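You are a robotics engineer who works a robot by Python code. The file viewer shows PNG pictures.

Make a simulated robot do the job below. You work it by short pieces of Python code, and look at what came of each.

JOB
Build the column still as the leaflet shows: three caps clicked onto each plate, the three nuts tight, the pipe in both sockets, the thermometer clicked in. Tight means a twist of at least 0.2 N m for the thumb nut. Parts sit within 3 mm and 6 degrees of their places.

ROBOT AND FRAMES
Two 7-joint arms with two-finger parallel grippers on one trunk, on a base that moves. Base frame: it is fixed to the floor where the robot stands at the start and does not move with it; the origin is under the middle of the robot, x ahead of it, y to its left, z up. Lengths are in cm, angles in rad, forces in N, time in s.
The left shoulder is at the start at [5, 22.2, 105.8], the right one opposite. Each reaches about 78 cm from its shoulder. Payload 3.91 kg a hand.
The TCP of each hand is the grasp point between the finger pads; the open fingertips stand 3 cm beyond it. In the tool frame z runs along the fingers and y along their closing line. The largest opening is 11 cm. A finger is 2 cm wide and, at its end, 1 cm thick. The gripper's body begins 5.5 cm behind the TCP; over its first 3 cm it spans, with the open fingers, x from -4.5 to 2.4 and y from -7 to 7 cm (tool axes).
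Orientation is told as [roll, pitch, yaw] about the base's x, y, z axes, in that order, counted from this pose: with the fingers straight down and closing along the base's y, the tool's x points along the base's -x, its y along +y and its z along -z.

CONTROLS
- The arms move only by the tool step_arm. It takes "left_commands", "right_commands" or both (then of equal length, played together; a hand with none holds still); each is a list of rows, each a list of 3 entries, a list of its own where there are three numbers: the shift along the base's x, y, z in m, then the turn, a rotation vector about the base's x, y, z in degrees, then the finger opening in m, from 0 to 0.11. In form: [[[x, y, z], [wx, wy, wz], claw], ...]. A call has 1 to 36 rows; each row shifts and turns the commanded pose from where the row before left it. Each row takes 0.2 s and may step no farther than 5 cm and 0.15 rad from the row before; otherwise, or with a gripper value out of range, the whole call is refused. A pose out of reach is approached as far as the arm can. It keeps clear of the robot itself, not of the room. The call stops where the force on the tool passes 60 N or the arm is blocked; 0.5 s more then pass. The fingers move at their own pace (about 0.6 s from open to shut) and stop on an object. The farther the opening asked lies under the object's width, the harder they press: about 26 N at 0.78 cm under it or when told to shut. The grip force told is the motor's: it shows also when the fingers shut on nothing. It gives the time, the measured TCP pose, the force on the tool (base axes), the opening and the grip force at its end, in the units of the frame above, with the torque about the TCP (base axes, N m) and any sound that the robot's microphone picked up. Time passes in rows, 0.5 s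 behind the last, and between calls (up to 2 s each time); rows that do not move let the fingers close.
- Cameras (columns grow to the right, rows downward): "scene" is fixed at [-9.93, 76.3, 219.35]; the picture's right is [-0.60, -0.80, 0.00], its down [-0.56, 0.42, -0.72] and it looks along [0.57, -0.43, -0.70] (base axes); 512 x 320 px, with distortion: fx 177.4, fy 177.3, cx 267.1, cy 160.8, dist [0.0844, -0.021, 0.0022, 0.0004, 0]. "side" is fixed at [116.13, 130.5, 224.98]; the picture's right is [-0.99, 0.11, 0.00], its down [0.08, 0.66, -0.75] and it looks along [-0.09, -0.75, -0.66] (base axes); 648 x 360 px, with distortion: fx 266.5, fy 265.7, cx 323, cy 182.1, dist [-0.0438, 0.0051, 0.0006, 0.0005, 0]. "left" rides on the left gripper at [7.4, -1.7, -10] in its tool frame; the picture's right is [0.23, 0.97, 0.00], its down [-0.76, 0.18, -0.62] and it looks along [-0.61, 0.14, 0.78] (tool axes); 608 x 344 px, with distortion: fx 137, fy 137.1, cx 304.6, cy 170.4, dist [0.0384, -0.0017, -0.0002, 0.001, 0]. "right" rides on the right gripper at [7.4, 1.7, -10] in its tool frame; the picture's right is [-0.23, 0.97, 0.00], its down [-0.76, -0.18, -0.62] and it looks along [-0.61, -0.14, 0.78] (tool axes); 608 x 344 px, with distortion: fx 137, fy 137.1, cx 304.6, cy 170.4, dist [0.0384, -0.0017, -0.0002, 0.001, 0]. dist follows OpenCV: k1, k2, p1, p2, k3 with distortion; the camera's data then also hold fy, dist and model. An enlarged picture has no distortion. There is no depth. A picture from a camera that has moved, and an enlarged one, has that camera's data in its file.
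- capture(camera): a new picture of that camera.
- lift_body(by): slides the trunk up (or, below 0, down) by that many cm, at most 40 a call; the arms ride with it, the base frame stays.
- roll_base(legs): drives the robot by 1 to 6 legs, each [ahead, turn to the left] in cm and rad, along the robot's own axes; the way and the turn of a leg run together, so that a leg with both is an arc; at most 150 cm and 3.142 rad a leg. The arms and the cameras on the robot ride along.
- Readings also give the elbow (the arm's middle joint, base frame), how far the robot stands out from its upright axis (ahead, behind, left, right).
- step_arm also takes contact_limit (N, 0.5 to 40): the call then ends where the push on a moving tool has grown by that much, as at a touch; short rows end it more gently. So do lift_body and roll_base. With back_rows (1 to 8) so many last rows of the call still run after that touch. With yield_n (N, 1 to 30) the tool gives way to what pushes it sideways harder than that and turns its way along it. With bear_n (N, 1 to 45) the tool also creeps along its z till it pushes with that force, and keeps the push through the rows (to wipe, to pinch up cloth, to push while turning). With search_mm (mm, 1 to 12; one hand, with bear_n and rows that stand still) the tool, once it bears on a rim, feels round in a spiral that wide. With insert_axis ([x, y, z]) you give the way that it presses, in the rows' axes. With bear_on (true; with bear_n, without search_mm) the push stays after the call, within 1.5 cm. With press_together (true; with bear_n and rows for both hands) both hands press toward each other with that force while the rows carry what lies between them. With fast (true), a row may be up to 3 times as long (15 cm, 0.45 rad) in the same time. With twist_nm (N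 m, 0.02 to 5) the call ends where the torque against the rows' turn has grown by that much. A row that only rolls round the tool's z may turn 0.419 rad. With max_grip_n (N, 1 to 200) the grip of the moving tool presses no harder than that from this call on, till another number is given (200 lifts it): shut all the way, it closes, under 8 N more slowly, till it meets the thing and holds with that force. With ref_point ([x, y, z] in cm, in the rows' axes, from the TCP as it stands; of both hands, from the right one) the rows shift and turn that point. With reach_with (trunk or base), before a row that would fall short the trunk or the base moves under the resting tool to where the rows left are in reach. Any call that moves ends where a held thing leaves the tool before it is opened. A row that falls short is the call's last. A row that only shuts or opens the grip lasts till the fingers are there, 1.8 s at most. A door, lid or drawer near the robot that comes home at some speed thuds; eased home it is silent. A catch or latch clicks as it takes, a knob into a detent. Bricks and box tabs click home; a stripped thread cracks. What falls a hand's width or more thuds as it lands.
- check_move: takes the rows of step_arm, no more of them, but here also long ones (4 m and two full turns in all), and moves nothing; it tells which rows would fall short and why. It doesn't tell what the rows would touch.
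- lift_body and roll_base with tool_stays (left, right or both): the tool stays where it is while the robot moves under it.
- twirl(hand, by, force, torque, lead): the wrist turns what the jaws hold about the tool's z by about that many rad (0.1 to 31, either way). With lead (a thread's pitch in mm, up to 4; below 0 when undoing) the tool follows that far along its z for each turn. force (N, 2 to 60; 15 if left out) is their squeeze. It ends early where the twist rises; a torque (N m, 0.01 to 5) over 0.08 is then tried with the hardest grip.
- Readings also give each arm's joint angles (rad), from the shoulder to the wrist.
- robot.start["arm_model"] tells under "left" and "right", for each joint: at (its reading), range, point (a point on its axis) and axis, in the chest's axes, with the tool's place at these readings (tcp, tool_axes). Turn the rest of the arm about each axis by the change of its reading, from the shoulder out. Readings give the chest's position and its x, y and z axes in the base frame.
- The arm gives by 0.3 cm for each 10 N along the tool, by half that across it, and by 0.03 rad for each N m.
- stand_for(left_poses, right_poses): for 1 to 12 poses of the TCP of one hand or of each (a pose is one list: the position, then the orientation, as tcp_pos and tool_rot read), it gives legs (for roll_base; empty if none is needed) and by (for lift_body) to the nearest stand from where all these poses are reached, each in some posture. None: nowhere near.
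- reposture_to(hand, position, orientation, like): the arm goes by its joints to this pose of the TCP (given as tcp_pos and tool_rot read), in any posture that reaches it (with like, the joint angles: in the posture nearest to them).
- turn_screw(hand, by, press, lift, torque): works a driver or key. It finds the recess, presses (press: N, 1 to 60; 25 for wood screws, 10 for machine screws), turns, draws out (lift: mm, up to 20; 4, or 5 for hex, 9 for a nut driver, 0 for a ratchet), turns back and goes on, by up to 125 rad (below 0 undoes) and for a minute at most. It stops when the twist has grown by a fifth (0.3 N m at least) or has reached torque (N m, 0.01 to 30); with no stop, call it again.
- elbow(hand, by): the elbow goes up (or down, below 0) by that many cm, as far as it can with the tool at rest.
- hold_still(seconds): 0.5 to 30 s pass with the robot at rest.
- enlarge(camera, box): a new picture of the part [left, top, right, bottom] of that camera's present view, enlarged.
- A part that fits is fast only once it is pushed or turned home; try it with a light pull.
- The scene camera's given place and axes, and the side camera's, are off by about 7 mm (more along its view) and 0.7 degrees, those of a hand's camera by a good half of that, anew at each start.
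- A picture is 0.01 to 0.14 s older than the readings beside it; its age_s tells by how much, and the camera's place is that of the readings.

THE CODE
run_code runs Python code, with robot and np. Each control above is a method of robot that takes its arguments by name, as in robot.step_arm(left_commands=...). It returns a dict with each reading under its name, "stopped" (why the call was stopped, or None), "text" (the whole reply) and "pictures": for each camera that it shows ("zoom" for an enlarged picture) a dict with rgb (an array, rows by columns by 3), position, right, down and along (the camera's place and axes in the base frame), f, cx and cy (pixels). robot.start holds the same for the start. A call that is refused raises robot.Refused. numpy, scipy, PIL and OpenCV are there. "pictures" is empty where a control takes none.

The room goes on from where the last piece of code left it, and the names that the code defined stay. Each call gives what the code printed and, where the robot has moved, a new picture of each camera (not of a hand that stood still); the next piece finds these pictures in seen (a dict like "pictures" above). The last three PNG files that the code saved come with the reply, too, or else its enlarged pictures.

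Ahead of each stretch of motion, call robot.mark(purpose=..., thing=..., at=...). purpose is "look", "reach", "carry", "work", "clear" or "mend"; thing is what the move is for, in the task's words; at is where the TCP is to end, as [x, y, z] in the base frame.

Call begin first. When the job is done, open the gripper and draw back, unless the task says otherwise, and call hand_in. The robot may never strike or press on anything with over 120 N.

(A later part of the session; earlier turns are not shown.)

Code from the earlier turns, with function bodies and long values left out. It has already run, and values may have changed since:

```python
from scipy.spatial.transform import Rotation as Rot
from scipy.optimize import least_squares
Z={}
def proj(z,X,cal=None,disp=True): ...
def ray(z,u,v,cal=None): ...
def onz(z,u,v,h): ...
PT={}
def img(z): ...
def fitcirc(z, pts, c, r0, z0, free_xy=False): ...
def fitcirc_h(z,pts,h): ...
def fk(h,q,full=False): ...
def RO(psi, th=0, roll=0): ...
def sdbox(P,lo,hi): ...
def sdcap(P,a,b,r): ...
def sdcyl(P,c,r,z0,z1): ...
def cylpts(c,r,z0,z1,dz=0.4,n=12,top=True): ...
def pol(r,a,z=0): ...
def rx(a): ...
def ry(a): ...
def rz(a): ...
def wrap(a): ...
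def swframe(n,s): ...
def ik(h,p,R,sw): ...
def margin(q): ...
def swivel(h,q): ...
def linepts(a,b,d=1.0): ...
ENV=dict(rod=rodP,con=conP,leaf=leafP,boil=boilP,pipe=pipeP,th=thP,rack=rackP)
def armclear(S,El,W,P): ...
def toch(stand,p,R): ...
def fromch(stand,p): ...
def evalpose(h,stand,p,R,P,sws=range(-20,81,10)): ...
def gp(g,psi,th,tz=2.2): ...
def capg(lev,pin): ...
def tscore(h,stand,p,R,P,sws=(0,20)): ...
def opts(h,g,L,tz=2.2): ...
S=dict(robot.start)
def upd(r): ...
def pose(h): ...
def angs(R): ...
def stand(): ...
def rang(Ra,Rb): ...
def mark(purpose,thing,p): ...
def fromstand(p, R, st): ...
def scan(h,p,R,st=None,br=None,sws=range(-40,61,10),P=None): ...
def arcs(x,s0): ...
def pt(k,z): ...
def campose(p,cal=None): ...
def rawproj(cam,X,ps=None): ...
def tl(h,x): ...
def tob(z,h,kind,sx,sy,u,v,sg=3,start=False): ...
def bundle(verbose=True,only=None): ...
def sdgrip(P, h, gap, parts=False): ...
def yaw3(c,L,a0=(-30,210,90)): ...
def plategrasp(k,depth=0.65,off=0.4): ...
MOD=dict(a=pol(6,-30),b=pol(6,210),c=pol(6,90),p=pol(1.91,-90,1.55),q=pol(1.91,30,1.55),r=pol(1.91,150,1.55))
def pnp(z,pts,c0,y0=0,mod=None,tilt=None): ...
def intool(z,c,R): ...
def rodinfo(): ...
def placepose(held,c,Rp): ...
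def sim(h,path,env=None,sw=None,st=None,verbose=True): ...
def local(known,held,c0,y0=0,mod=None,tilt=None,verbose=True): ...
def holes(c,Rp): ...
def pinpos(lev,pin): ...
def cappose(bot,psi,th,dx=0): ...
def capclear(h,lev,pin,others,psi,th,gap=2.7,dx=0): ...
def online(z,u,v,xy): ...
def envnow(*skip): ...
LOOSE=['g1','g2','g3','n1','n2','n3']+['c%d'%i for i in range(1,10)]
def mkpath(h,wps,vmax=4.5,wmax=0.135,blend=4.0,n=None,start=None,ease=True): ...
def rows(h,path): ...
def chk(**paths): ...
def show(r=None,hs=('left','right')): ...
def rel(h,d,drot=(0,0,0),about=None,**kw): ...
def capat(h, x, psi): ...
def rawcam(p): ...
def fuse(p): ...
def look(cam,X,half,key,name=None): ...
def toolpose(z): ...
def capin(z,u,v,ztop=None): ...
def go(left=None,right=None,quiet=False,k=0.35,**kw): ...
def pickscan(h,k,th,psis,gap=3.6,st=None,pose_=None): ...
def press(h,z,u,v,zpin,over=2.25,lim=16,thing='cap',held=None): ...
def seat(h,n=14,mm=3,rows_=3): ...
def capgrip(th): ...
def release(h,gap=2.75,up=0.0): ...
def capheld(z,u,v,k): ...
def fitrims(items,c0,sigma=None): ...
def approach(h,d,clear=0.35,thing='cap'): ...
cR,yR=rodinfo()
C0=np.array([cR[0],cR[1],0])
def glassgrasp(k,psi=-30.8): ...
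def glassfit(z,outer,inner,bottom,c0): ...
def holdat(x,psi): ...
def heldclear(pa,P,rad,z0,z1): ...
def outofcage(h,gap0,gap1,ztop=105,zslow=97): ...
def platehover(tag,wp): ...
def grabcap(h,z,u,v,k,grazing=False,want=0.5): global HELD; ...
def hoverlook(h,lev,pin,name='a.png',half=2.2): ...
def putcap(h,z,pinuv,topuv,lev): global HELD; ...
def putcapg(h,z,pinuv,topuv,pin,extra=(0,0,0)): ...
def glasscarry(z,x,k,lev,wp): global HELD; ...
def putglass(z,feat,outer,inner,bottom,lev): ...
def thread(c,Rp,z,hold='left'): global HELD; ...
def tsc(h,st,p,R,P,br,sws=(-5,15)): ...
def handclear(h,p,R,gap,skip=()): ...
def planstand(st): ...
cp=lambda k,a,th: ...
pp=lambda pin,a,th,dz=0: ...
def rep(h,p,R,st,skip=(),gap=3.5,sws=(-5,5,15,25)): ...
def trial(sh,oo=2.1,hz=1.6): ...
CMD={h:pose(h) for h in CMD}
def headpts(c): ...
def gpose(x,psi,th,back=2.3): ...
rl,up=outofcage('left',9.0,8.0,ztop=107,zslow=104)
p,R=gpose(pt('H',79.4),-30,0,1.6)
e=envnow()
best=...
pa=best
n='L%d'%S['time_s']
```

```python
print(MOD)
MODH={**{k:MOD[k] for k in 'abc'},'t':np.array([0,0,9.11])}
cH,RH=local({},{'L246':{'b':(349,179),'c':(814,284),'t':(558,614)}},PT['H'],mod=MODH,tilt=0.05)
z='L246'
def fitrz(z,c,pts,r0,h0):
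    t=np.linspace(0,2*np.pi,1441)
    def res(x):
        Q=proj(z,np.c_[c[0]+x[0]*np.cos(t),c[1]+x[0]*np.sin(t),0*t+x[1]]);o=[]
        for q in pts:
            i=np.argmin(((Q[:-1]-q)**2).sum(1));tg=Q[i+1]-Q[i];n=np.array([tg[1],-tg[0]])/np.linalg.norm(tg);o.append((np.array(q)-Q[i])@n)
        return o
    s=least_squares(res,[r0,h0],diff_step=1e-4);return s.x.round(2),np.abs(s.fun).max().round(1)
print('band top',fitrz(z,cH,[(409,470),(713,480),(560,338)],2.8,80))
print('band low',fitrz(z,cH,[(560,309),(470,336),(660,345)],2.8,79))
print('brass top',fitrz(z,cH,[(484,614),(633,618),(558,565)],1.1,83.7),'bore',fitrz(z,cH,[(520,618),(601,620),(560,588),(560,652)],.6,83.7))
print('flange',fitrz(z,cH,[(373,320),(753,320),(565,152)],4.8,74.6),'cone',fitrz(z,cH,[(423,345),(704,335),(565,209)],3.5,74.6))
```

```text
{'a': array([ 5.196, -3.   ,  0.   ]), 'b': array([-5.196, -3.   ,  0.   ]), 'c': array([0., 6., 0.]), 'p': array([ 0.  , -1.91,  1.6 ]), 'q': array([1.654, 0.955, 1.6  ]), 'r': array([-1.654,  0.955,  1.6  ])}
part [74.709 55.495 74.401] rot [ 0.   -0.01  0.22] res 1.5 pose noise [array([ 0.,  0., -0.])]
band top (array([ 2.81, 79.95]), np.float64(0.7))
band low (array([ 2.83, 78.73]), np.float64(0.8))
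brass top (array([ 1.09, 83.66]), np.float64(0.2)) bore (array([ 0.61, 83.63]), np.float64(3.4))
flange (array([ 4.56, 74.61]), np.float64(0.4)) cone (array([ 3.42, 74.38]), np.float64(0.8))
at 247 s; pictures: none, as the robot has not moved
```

```python
t,R=toolpose('L246');cH=cH+[0,0,.05];e=(cH-t)@R;p0,Rc=CMD['left'];d=R[:,1]*e[1];print('held',e.round(2))
r=go(left=[(p0+d,Rc,6.6),(p0+d,Rc,0.0)]);e[1]=0.015;HELD=(e,R.T@RH)
p,R=placepose(HELD,C0+[0,0,102.0],rz(np.radians(yR)));p0,_=CMD['left'];print(p,angs(R))
ENV.pop('head',None)
for wp in ([(75,35,92.),(76,15,95.),(72,-3,108.)],[(76,35,90.),(78,13,92.),(74,-3,108.)]):
    pa=mkpath('left',[(p0+[0,0,5],None,None,2.0)]+[(np.array(w),R) for w in wp]+[(p+[0,0,2.0],R),(p,R,None,1.2)],vmax=4,blend=4.5)
    e=envnow();sim('left',pa,e);print(len(pa),'head clear',{k:round(float(heldclear(pa,P,7.1,-.9,0)),1) for k,P in e.items() if k in('rod','con','leaf','col','boil')})
    if chk(left=pa): break
```

```text
held [-0.07  0.02  6.68]
off [-0.06 -0.09  0.07] [ 0.1  0.1 -0.2] t 247.7 stopped: None {'stops so far': 2} trunk 106.2
  left [74.61 55.44 81.12] [-30.3  -0.3   0.1] gap 5.52 grip 26.3 F [-0.6  0.2  1.3] M [-0.02 -0.03  0.01] sw 15 q [ 1.76  1.67 -2.05  0.66  1.78 -1.39 -1.19]
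[ 63.65  -19.268 108.681] [-31.245  -0.285  -0.014]
left rows 27 unreachable 0; joint margin 0.24 [ 2.2   0.41 -1.5   1.75  2.21 -1.77  1.25] sw 15; arm clear 19.7 con ; hand clear 4.3 board
27 head clear {'rod': 1.0, 'con': 5.7, 'leaf': 6.3, 'boil': 15.3, 'col': 7.2}
every row is in reach
at 248 s; pictures: scene, left, side
```

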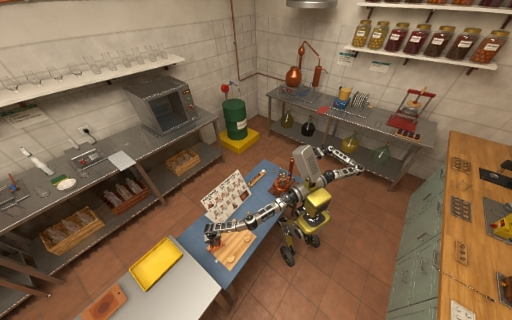

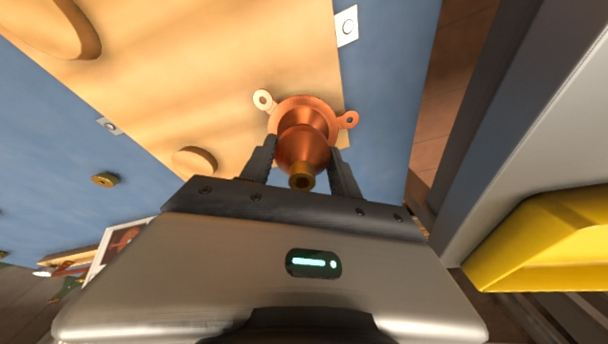

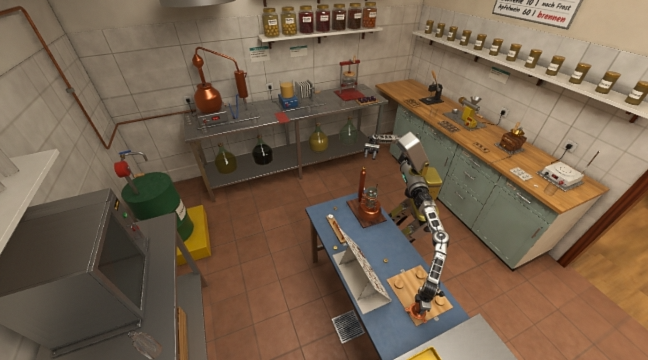

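```python
pa=mkpath('left',[(p0+[0,0,5],None,None,2.0)]+[(np.array(w),R) for w in [(75,35,92.),(76,15,96.),(71,-3,110.5)]]+[(p+[0,0,2.6],R),(p,R,None,1.2)],vmax=4,blend=4.5)
print([round(float(heldclear([x],ENV['rod'],7.1,-.9,0)),1) for x in pa[-12:]])
if chk(left=pa):
    mark('carry','head',p-[0,0,3.5]);r=go(left=pa);n=str(int(S['time_s']))
    look('left',tl('left',[0.4,0,5.0]),7.5,'L'+n);Z['L'+n]['up']=2;img('L'+n).save('a.png')
    look('right',C0+[0,0,101.5],6.5,'R'+n);Z['R'+n]['up']=2;img('R'+n).save('b.png');look('scene',C0+[0,0,101.5],7,'S'+n,'c.png')
    t,Rt=toolpose('L'+n);c=t+Rt@HELD[0];Rp=Rt@HELD[1]
    for z in('L','R','S'): print(z+n,{k:proj(z+n,c+Rp@MODH[k]).round().tolist() for k in MODH},{k:proj(z+n,PT[k]).round().tolist() for k in('rA','rB','rC')})
```

```text
[14.7, 11.7, 8.7, 5.8, 3.6, 3.1, 3.3, 3.5, 3.4, 2.2, 1.4, 1.0]
every row is in reach
off [0.02 0.05 0.08] [-0.2  0.  -0. ] t 253.6 stopped: None {'stops so far': 2} trunk 106.0
  left [ 63.67 -19.21 108.76] [-31.3  -0.2  -0.2] gap 5.52 grip 25.8 F [-0.3  0.7 -4.6] M [0.   0.   0.01] sw 21 q [ 2.25  0.38 -1.6   1.76  2.24 -1.67  1.23]
L253 {'a': [520.0, 611.0], 'b': [341.0, 224.0], 'c': [824.0, 333.0], 't': [559.0, 682.0]} {'rA': [523.0, 567.0], 'rB': [802.0, 301.0], 'rC': [356.0, 198.0]}
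R253 {'a': [908.0, 253.0], 'b': [459.0, 515.0], 'c': [467.0, 296.0], 't': [391.0, -247.0]} {'rA': [926.0, 358.0], 'rB': [501.0, 389.0], 'rC': [500.0, 622.0]}
S253 {'a': [418.0, 166.0], 'b': [727.0, 334.0], 'c': [386.0, 439.0], 't': [535.0, 80.0]} {'rA': [418.0, 215.0], 'rB': [386.0, 487.0], 'rC': [725.0, 383.0]}
at 254 s; pictures: scene, left, side, a.png, b.png, c.png
```

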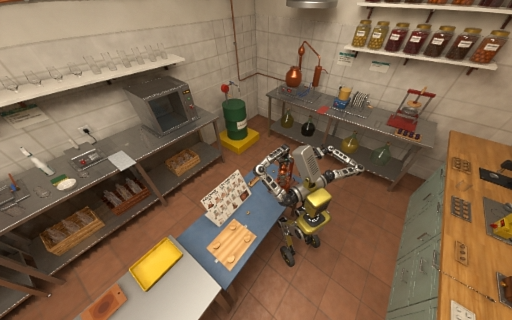

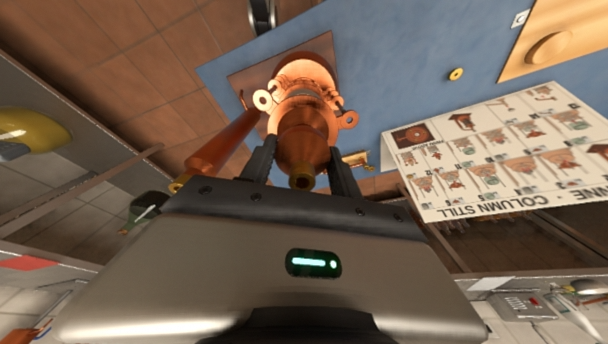

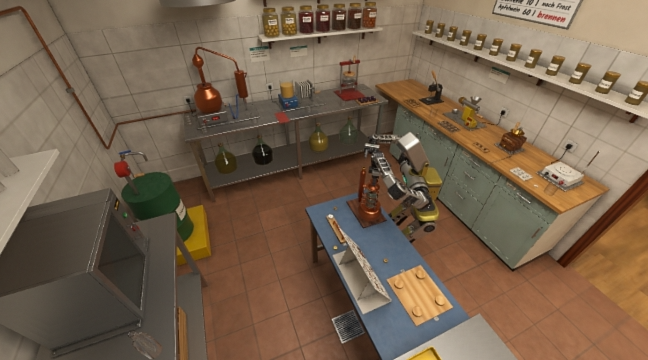

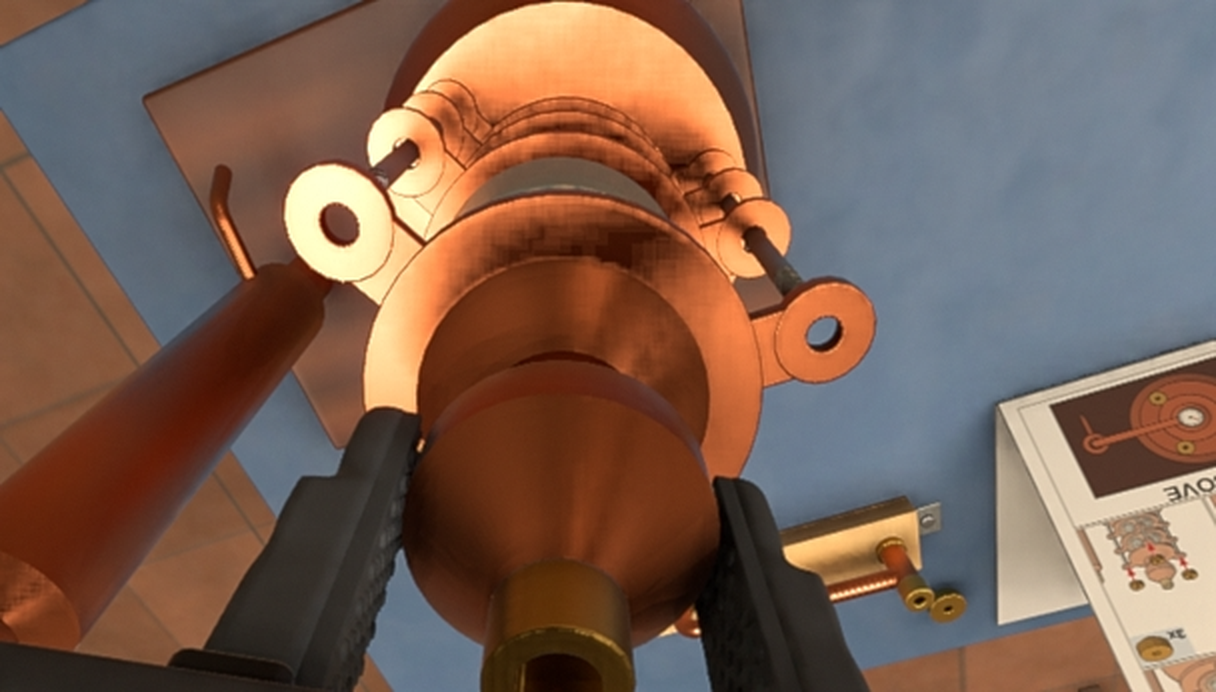

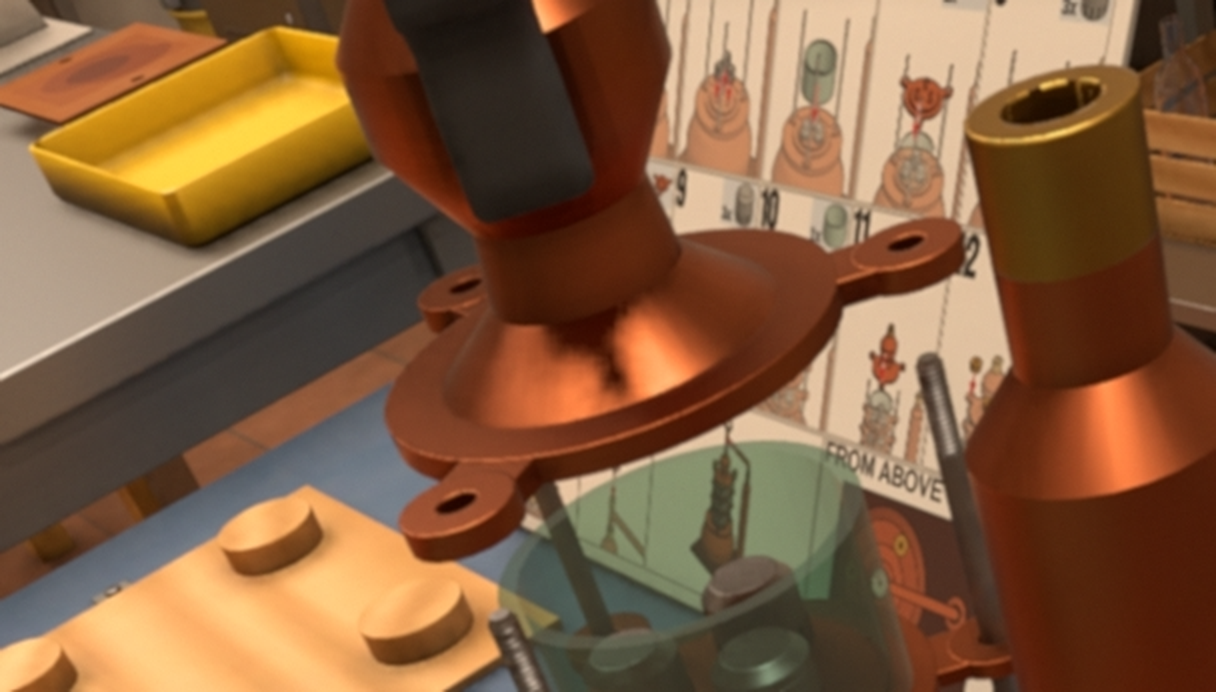

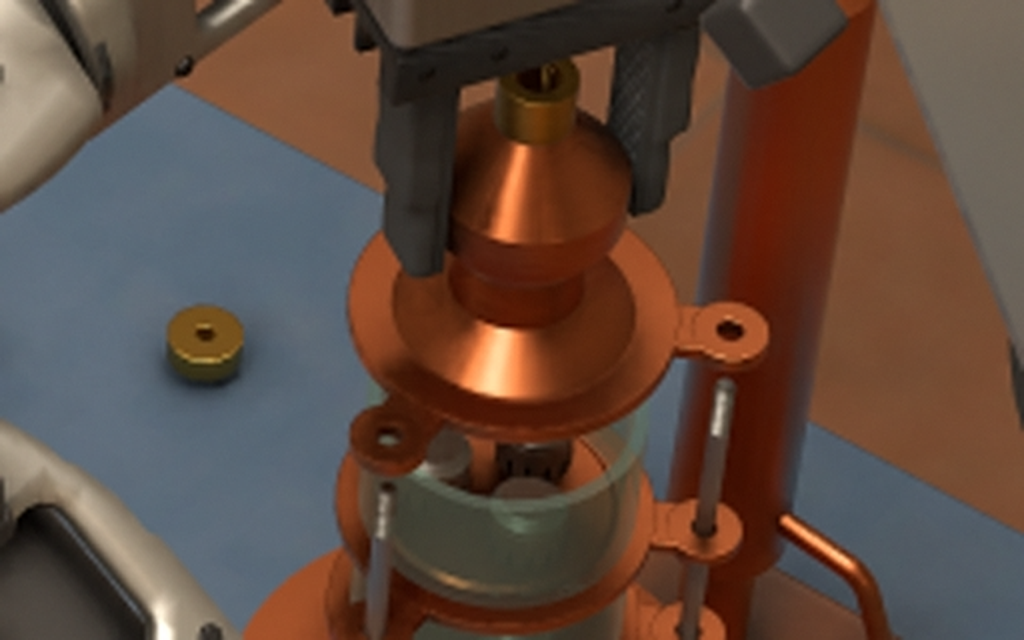

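```python
c,Rp=local({'R253':{'rA':(928,357),'rC':(499,614)},'S253':{'rB':(386,489),'rC':(726,384)}},{'L253':{'b':(339,224),'c':(825,333)},'R253':{'a':(905,242),'b':(457,502),'c':(464,286)},'S253':{'b':(730,331),'c':(388,435),'t':(537,74)}},C0+[0,0,102.1],yR,mod=MODH)
holes(c,Rp)
print('cond from right',onz('R253',1052,101,107.85).round(2),online('R253',1052,101,[63.35,-34.2]).round(2))
```

```text
part [ 63.8   -19.294 102.19 ] rot [-0.08  0.12 -0.65] res 2.2 pose noise [array([-0.05, -0.04, -0.04]), array([ 0.01, -0.03,  0.03])]
hole - tip [array([ 0.13, -0.04,  2.06]), array([0.13, 0.01, 2.12]), array([ 0.07, -0.02,  2.09])]
cond from right [ 63.25 -34.49 107.85] [ 63.43 -34.26 107.76]
at 254 s; pictures: none, as the robot has not moved
```

```python
t,Rt=toolpose('L253');HELD=((c-t)@Rt,Rt.T@Rp)
Q=Rot.from_rotvec(Rot.from_matrix(rz(np.radians(yR))@Rp.T).as_rotvec()*[.5,.5,1]).as_matrix()
p0,R=CMD['left'];R1=Q@R;p1=p0+(C0+[0,0,100.7]-c)-(R1-R)@HELD[0];d=p1-p0;print('shift',d.round(2),'held',HELD[0],C0)
pa=[(p0+d*[.7,.7,.15],R1,0),(p0+d*[1,1,.45],R1,0),(p1+[0,0,.45],R1,0)]+[(p1-[0,0,s],R1,0) for s in(-.15,.1,.35,.65,1.0,1.35,1.6,1.8,2.0,2.15,2.3,2.45,2.6)]
r=go(left=pa,contact_limit=5);t,Rt=pose('left');print('lug top',(t+Rt@HELD[0]).round(2))
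n=str(int(S['time_s']));look('right',C0+[0,0,100],6.5,'R'+n);Z['R'+n]['up']=2;img('R'+n).save('b.png')
look('left',tl('left',[0.4,0,5.0]),7.5,'L'+n);Z['L'+n]['up']=2;img('L'+n).save('a.png');print(n)
```

```text
shift [-0.11  0.01 -1.49] held [-0.046 -0.002  6.56 ] [ 63.692 -19.277   0.   ]
off [ 0.08 -0.05  0.51] [ 0.2  0.  -0. ] t 257.0 stopped: stopped in row 14 (left hand): the force on the tool changed by as much as was asked; the commanded pose now lies on the row's line, as far along as the tool got {'stops so far': 2, 'stopped in row 14 (left hand)': "the force on the tool changed by as much as was asked; the commanded pose now lies on the row's line, as far along as the tool got"} trunk 106.0
  left [ 63.62 -19.28 105.13] [-31.3  -0.3   0.1] gap 5.52 grip 26.1 F [-0.5 -0.7 -2.5] M [ 0.06 -0.01 -0.02] sw 22 q [ 2.21  0.39 -1.64  1.85  2.19 -1.59  1.25]
lug top [ 63.64 -19.28  98.57]
257
at 257 s; pictures: scene, left, side, b.png, a.png
```

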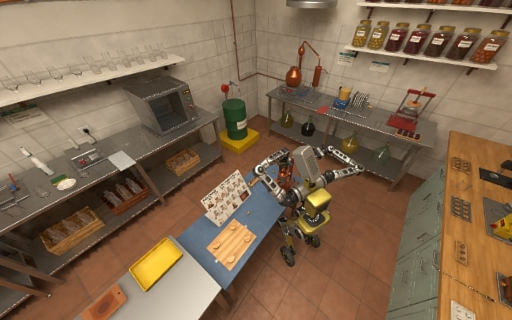

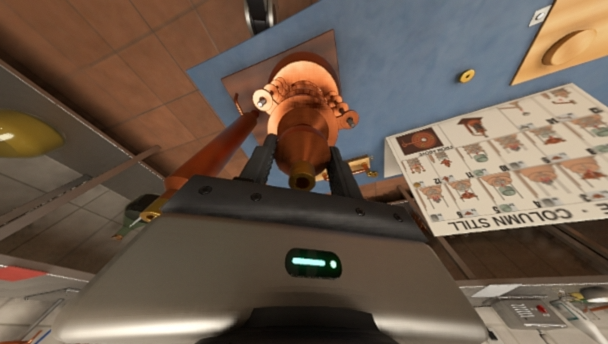

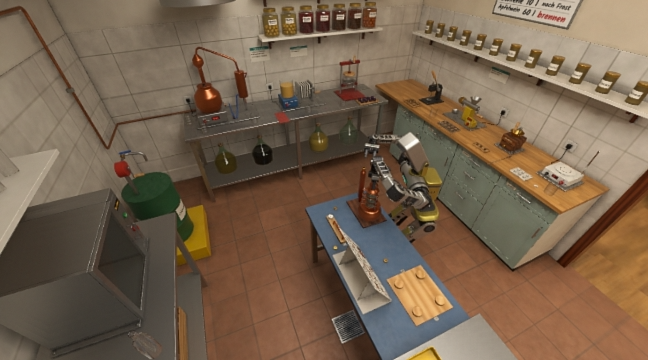

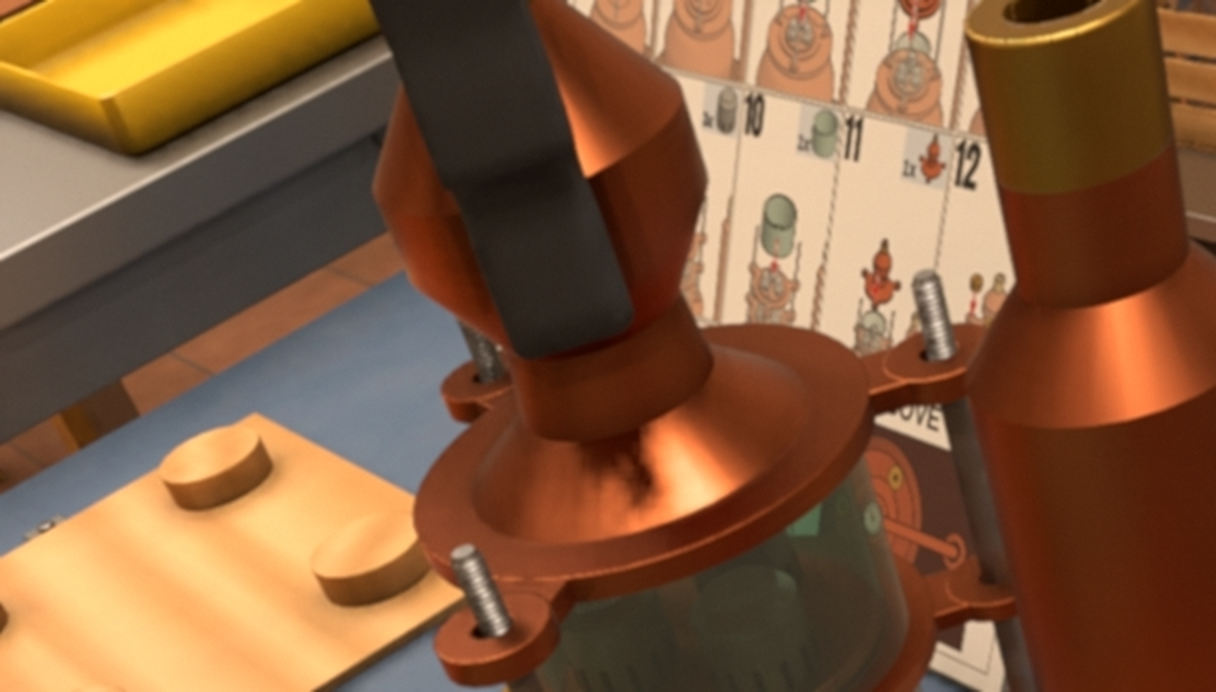

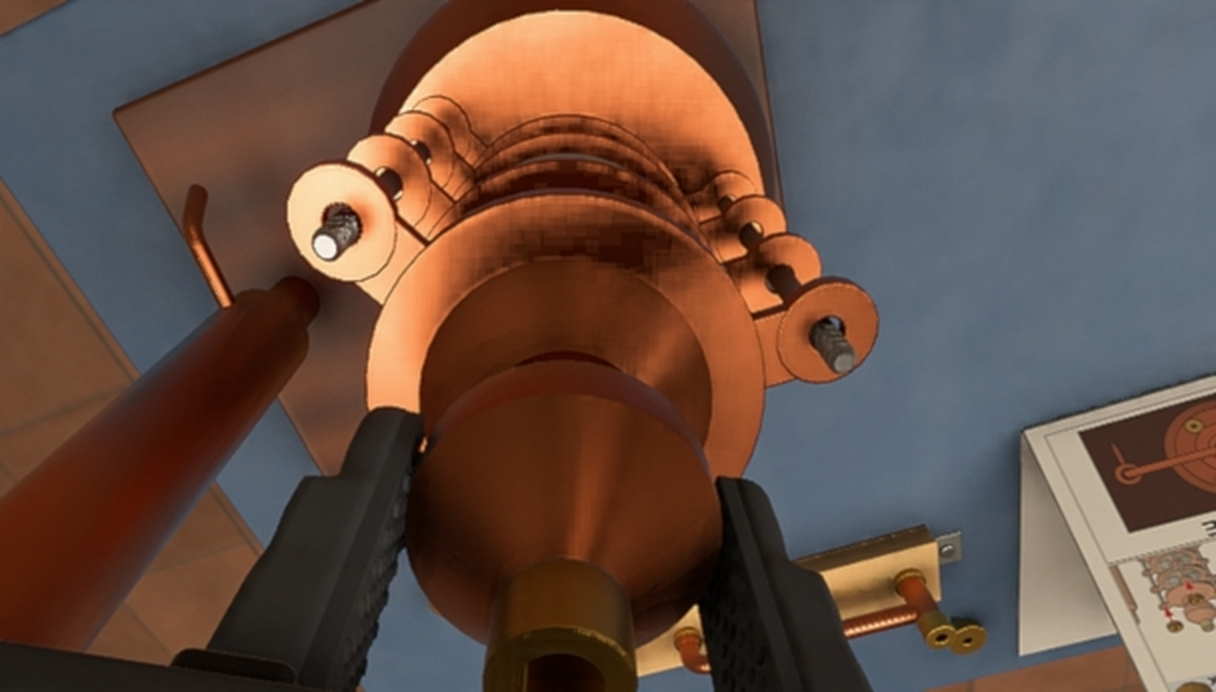

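```python
def onplane_tool(z,u,v,axis,val,hand='left',zt=None):
    t,R=toolpose(zt or z);o,d=ray(z,u,v);o=(o-t)@R;d=d@R;return (o+d*(val-o[axis])/d[axis]).round(2)
print('left cam, x=+1 face: step outer',onplane_tool('L257',301,477,0,1.0),'step inner',onplane_tool('L257',338,476,0,1.0),'tip',onplane_tool('L257',372,409,0,1.0),onplane_tool('L257',418,412,0,1.0),'root',onplane_tool('L257',208,650,0,1.0),'mid',onplane_tool('L257',270,558,0,1.0))
print('other finger: step outer',onplane_tool('L257',818,572,0,1.0),'inner',onplane_tool('L257',789,563,0,1.0),'far',onplane_tool('L257',866,690,0,1.0))
print('right cam: step corners',[onplane_tool('R257',u,v,1,-4.2,zt='L257') for u,v in((447,182),(572,152),(375,0),(525,0))],'tip',[onplane_tool('R257',u,v,1,-3.6,zt='L257') for u,v in((517,355),(635,325))])
HC0=np.r_[C0[:2],98.57];ENV['headon']=np.vstack([cylpts(HC0,4.56,98.07,98.57,.25,36),cylpts(HC0,2.82,102.85,104.1,.25,48),cylpts(HC0,2.3,102.2,104.7,.3,36),cylpts(HC0,1.85,99.5,105.3,.3,24),cylpts(HC0,1.1,106,107.75,.25,24)])
rl=release('left',6.6);p0,R=CMD['left']
p,Rn=gpose(pt('n2',72.62),-75,0,3.0);p=p+[0,0,.3]
pa=mkpath('left',[(p0+[0,0,3],R,6.6,1.6),(p0+[0,0,8],R,6.6,3),(np.array([73,-4,108.]),RO(-45),5),(p+[1,-3,14],Rn,4.2),(p+[0,0,4],Rn,4.2,3),(p,Rn,4.2,1.6)],blend=4,start=rl[-1])
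e=envnow('n2');sim('left',pa,e);print(len(pa),{k:round(float(min(sdgrip((P-q)@Q,'left',g).min() for q,Q,g in pa[1:])),1) for k,P in e.items()})
ok=chk(left=rl+pa)
```

```text
left cam, x=+1 face: step outer [ 1.   -4.24 -0.01] step inner [ 1.   -3.74  0.22] tip [ 1.   -3.73  2.68] [ 1.   -2.95  2.94] root [ 1.   -4.19 -3.92] mid [ 1.   -4.07 -2.09]
other finger: step outer [1.   4.12 0.1 ] inner [1.   3.63 0.21] far [ 1.    4.09 -2.7 ]
right cam: step corners [array([ 0.8 , -4.2 , -0.05]), array([-1.16, -4.2 ,  0.06]), array([ 0.8 , -4.2 , -2.54]), array([-1.25, -4.2 , -2.  ])] tip [array([ 0.87, -3.6 ,  2.88]), array([-1.15, -3.6 ,  2.96])]
left rows 22 unreachable 0; joint margin 0.26 [ 2.33  0.42 -1.61  1.69  2.3  -1.75  1.11] sw 22; arm clear 12.3 headon ; hand clear 0.4 headon
22 {'rod': 4.2, 'con': 8.3, 'leaf': 7.5, 'boil': 19.5, 'pipe': 24.2, 'th': 37.7, 'rack': 25.1, 'board': 25.2, 'col': 10.0, 'headon': 0.4, 'n1': 38.4, 'n3': 28.7}
every row is in reach
at 257 s; pictures: scene, side
```

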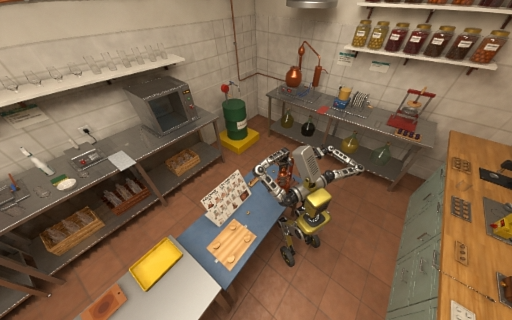

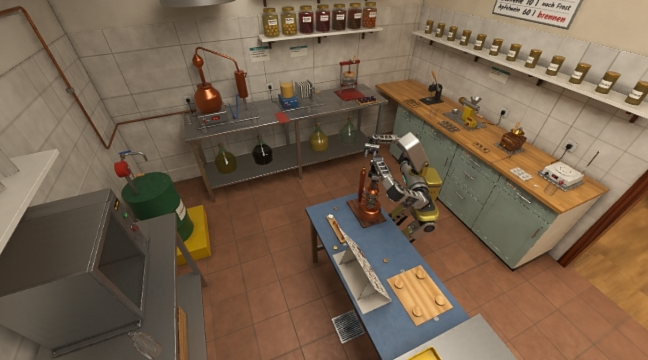

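```python
mark('clear','head',p0+[0,0,8]);go(left=rl,quiet=True)
mark('reach','thumb nut',p);r=go(left=pa);n=str(int(S['time_s']))
look('left',pt('n2',72.8),2.5,'L'+n,'a.png');print(n,proj('L'+n,pt('n2',73.4)))
look('right',C0+[0,0,102.5],7,'R'+n);Z['R'+n]['up']=2;img('R'+n).save('b.png')
```

```text
off [-0.11  0.08  0.17] [-0.3 -0.  -0.2] t 262.6 stopped: None {'stops so far': 2} trunk 105.5
  left [73.21 20.21 76.09] [-75.2   0.3  -0.1] gap 4.22 grip 0.0 F [-0.6  0.2  0.4] M [ 0.02 -0.01  0.01] sw 12 q [ 1.59  1.74 -1.96  2.07  1.38 -1.24 -0.58]
262 [433.752 275.365]
at 263 s; pictures: scene, left, side, a.png, b.png
```

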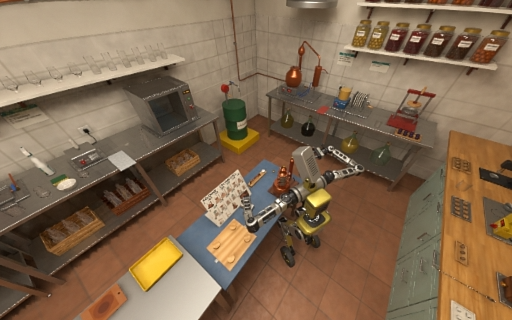

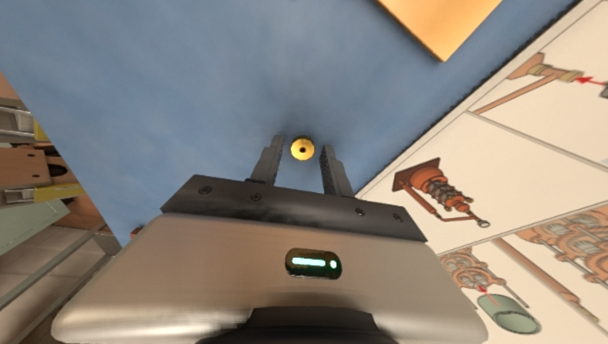

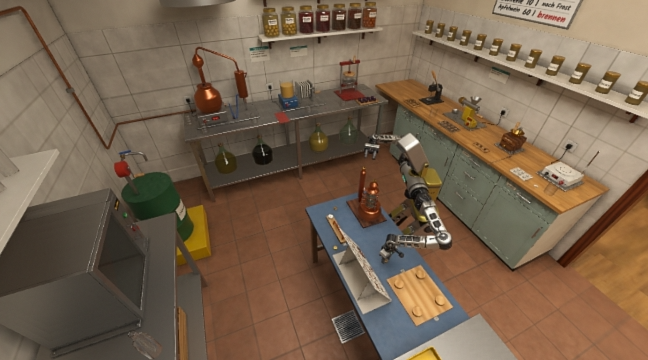

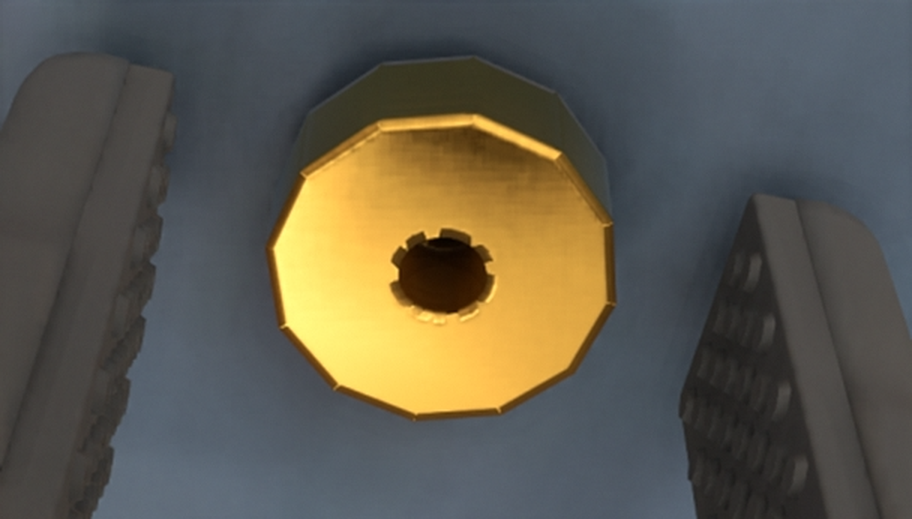

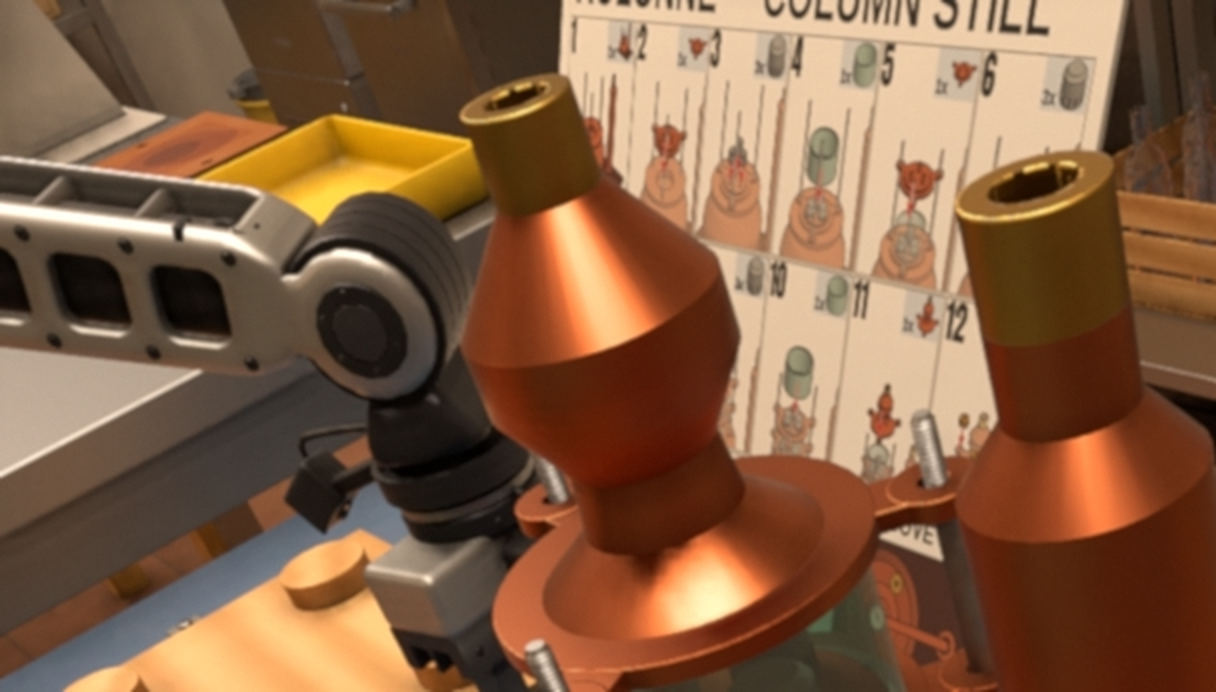

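```python
z='L262';V=[(268,249),(304,172),(381,120),(474,114),(561,151),(613,224),(615,303),(574,375),(499,412),(415,421),(334,389),(280,326)]
t,R=toolpose(z)
for h in (73.2,73.33,73.45):
    Q=np.array([onz(z,u,v,h) for u,v in V]);c=Q.mean(0);L=(Q-c)@R;print(h,'centre',((c-t)@R).round(2),'r',np.linalg.norm(L[:,:2],axis=1).mean().round(3),'angles',(np.degrees(np.arctan2(L[:,1],L[:,0]))%30).round(0))
Q=np.array([onz(z,u,v,73.33) for u,v in V])
print('lower corners z',[online(z,u,v,q)[2].round(2) for (u,v),q in zip([(385,63),(476,56),(556,92)],Q[2:5])])
print('hole',((onz(z,443,276,73.4)-t)@R).round(2),np.linalg.norm(onz(z,397,274,73.3)-onz(z,488,278,73.3))/2)
print('tri with known xy',online(z,443,276,PT['n2']).round(2),PT['n2'].round(2))
look('scene',pt('n1',72.6),2.5,'Sn1','b.png');img('Ln3').save('c.png')
```

```text
73.2 centre [-0.18  0.04  2.86] r 1.359 angles [27. 28. 29. 27. 27. 28. 28. 29. 28. 27. 28. 28.]
73.33 centre [-0.1   0.03  2.73] r 1.346 angles [27. 28. 29. 27. 27. 28. 28. 29. 28. 27. 28. 28.]
73.45 centre [-0.04  0.01  2.61] r 1.334 angles [27. 28. 29. 27. 27. 28. 28. 29. 28. 27. 28. 28.]
lower corners z [np.float64(72.38), np.float64(72.36), np.float64(72.36)]
hole [-0.07  0.02  2.66] 0.34651926653294896
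tri with known xy [73.38 20.16 73.41] [73.32 20.13 73.39]
at 263 s; pictures: b.png, c.png
```

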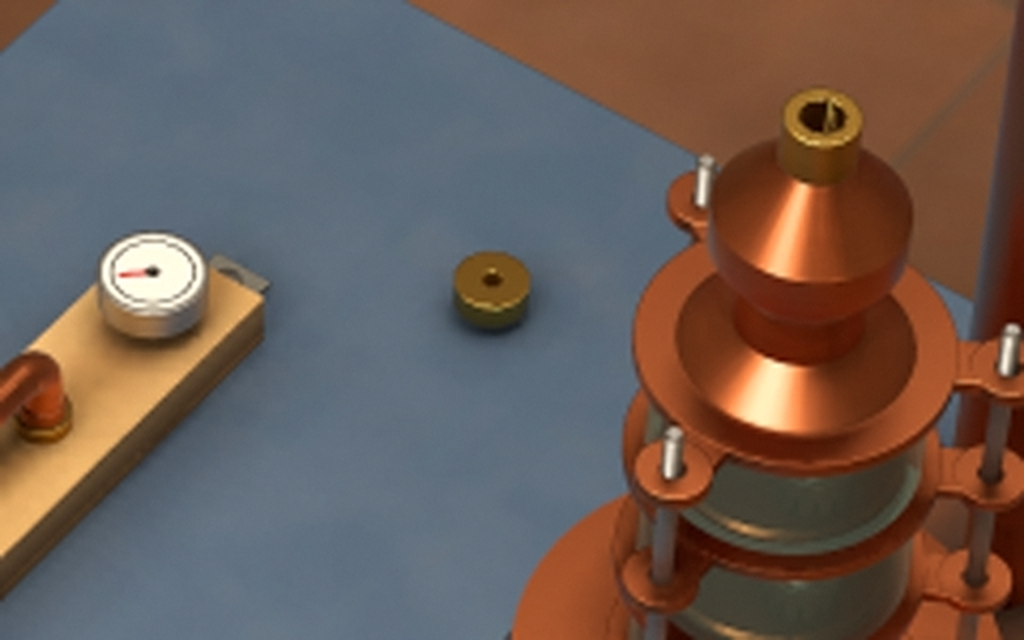

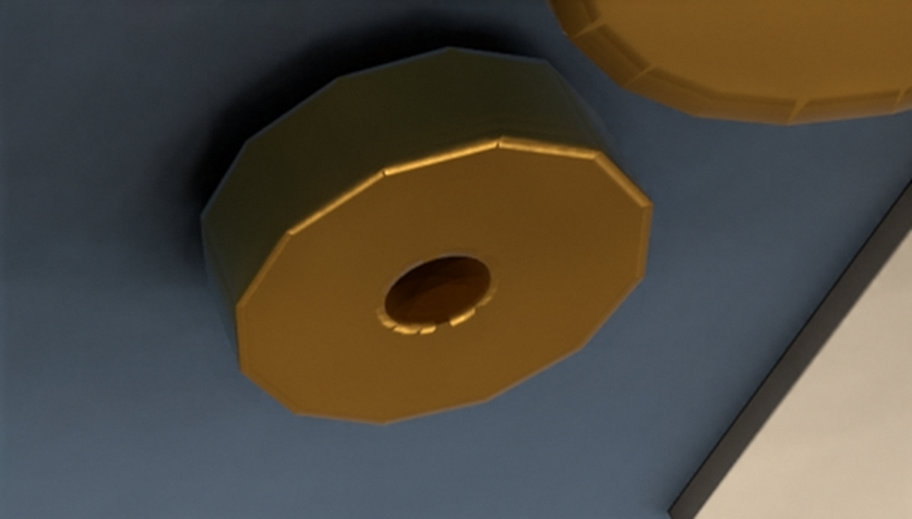

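```python
x=onz(z,443,276,73.4);p0,Rc=CMD['left'];R1=rz(np.radians(-13))@Rc;d=np.r_[(x-t)[:2],72.62+3-t[2]];print(d.round(2))
r=go(left=[(p0+d*.5,rz(np.radians(-6.5))@Rc,3.7),(p0+d,R1,3.4),(p0+d,R1,3.4),(p0+d,R1,0.0)]);LOOSE.remove('n2')
NH=1.55;HELD=(np.array([0,0,3-.78+NH]),R1.T)   # bottom of the nut in the tool frame
R=RO(-115);p=pt('rC',100.1+1.6)+[0,0,HELD[0][2]];p0,_=CMD['left']
pa=mkpath('left',[(p0+[0,0,5],None,None,2.5),(np.array([70,6,96.]),RO(-95)),(np.array([55.5,-10,109.]),RO(-110)),(p+[-1.5,-.5,3],R,None,2.5),(p,R,None,1.3)],blend=5)
e=envnow();sim('left',pa,e);print(len(pa),p,{k:round(float(min(sdgrip((P-q)@Q,'left',2.6).min() for q,Q,g in pa[1:])),1) for k,P in e.items()},heldclear(pa,np.vstack([ENV['rod'],ENV['headon']]),1.35,0,NH))
ok=chk(left=pa)
```

```text
[ 0.03 -0.07 -0.44]
off [-0.06  0.03  0.07] [-0.1  0.1 -0.3] t 263.9 stopped: None {'left_mean force': [0.06, -0.05, 0.2], 'right_mean force': [0.06, 0.0, 0.01], 'stops so far': 2} trunk 105.5
  left [73.25 20.11 75.61] [-88.3   0.2  -0.1] gap 2.52 grip 26.3 F [ 0.1 -0.3 -0.5] M [ 0.02 -0.01 -0.02] sw 13 q [ 1.56  1.72 -1.96  2.06  1.38 -1.23 -0.8 ]
left rows 23 unreachable 0; joint margin 0.16 [ 2.59  1.1  -2.08  2.35  2.17 -1.59 -0.24] sw 13; arm clear 11.3 headon ; hand clear 1.6 headon
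23 [ 58.443 -22.245 105.47 ] {'rod': 2.6, 'con': 7.2, 'leaf': 8.8, 'boil': 17.4, 'pipe': 24.2, 'th': 39.2, 'rack': 24.9, 'board': 25.5, 'col': 8.6, 'headon': 1.2, 'n1': 38.4, 'n3': 28.8} 1.5995714779457035
every row is in reach
at 264 s; pictures: scene, left, side
```

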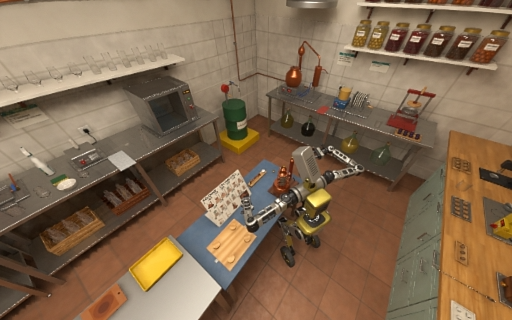

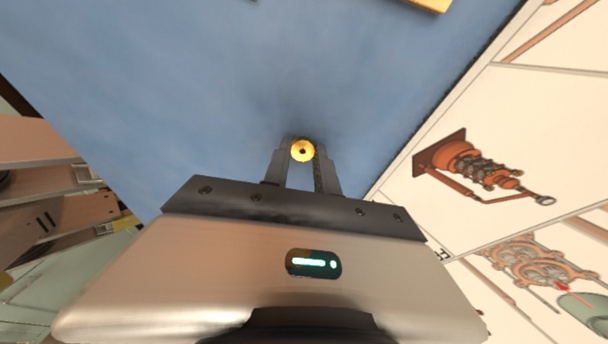

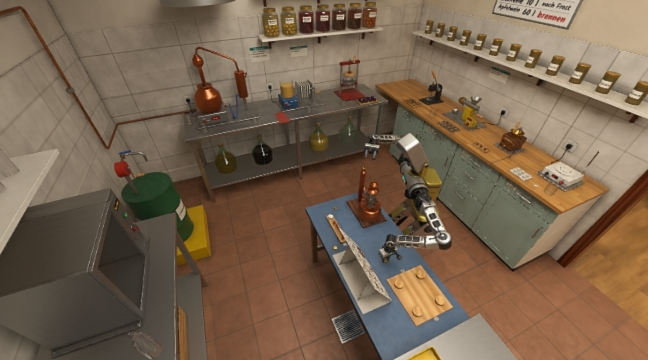

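```python
def nutlook(k,names=('a.png','b.png','c.png')):
    n=str(int(S['time_s']));t,Rt=pose('left');c=pt(k,101.2)
    look('left',[pt(k,99.5),t+Rt@(HELD[0]+HELD[1]@[0,0,NH])],2.2,'L'+n,names[0]);look('right',c,3,'R'+n,names[1]);look('scene',c,3,'S'+n,names[2])
    t,Rt=toolpose('L'+n);b=t+Rt@HELD[0];top=b+Rt@HELD[1]@[0,0,NH]
    for z in 'LRS': print(z+n,'tip',proj(z+n,PT[k]).round(),'nut top',proj(z+n,top).round(),'bottom',proj(z+n,b).round())
    print('model bottom',b.round(2),'tip',PT[k].round(2))
mark('carry','thumb nut',p-[0,0,1.6]);r=go(left=pa);nutlook('rC')
```

```text
off [0.06 0.06 0.11] [0.2 0.2 0.1] t 268.8 stopped: None {'stops so far': 2} trunk 105.5
  left [ 58.5  -22.19 105.58] [-114.9   -0.1   -0.3] gap 2.52 grip 26.0 F [-0.6  0.1  0. ] M [ 0.02 -0.03 -0.02] sw 17 q [ 2.12  0.24 -1.46  1.83  2.16 -1.66  0.  ]
L268 tip [427. 181.] nut top [436. 318.] bottom [437. 245.]
R268 tip [492. 347.] nut top [377.  65.] bottom [438. 200.]
S268 tip [514. 329.] nut top [520. 247.] bottom [515. 285.]
model bottom [ 58.6  -22.21 101.82] tip [ 58.44 -22.24 100.08]
at 269 s; pictures: scene, left, side, a.png, b.png, c.png
```

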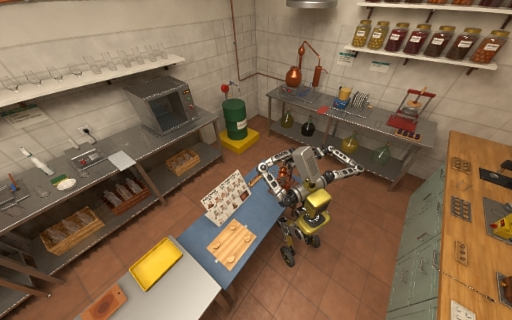

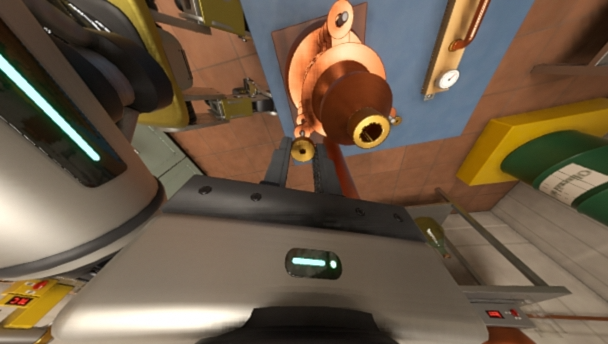

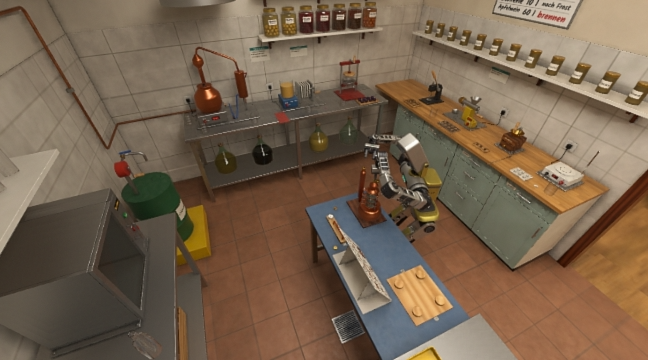

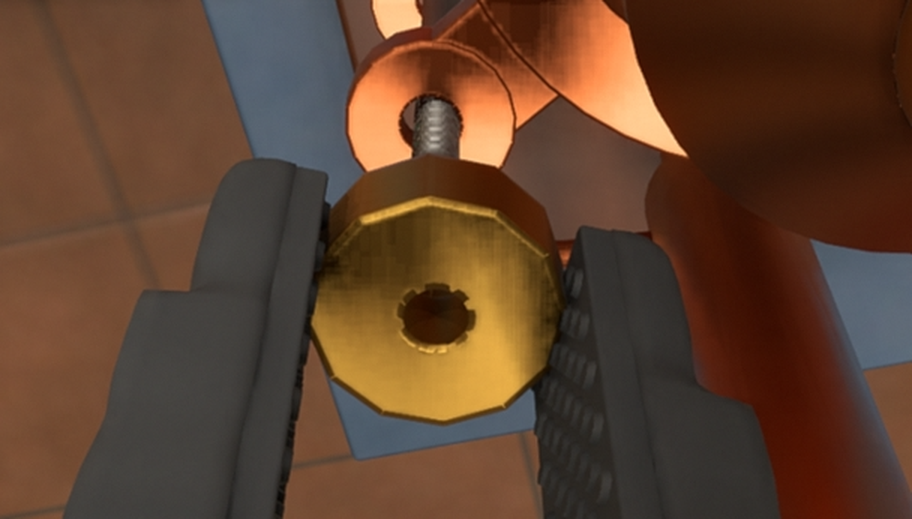

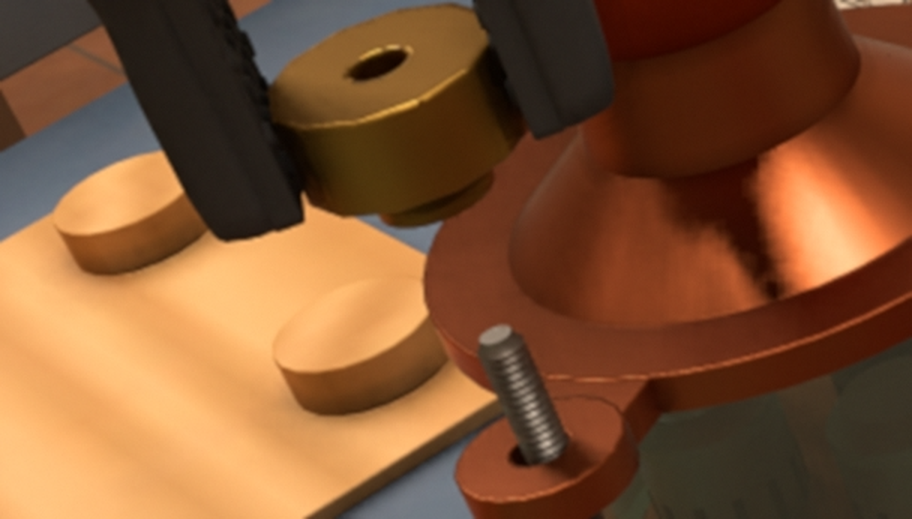

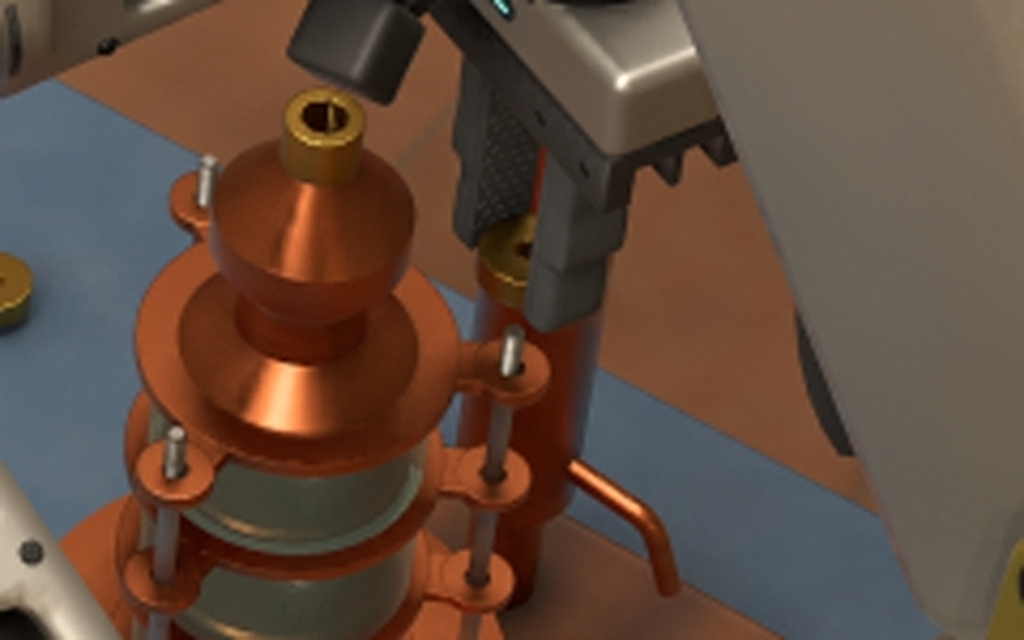

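```python
z='L268';t,Rt=toolpose(z);top=t+Rt@(HELD[0]+HELD[1]@[0,0,NH])
nl=onz(z,436,318,top[2]);rl_=onz(z,437,119,98.57);print('left: nut',nl.round(2),'rod',rl_.round(2),'diff',(rl_-nl).round(2),'nut in tool',((nl-t)@Rt).round(2))
a=online('R268',496,336,PT['rC']);b=online('R268',378,64,top);c_=online('R268',438,198,top);print('right: rod',a.round(2),'nut',b.round(2),c_.round(2),'diff',(a-b).round(2))
print('scene tip',onz('S268',514,331,100.1).round(2))
print('head socket: left',onz(z,0,0,0)[:0])
look('left',np.r_[C0[:2],107.7],1.6,'Lhs','a.png');print(proj('Lhs',np.r_[C0[:2],107.7]))
```

```text
left: nut [ 58.61 -22.21 103.37] rod [ 58.56 -22.14  98.57] diff [-0.04  0.08 -4.8 ] nut in tool [0.   0.   2.22]
right: rod [ 58.53 -22.28 100.19] nut [ 58.62 -22.22 103.38] [ 58.61 -22.22 101.84] diff [-0.09 -0.06 -3.19]
scene tip [ 58.4  -22.17 100.1 ]
head socket: left []
[375.33  237.791]
at 269 s; pictures: a.png
```

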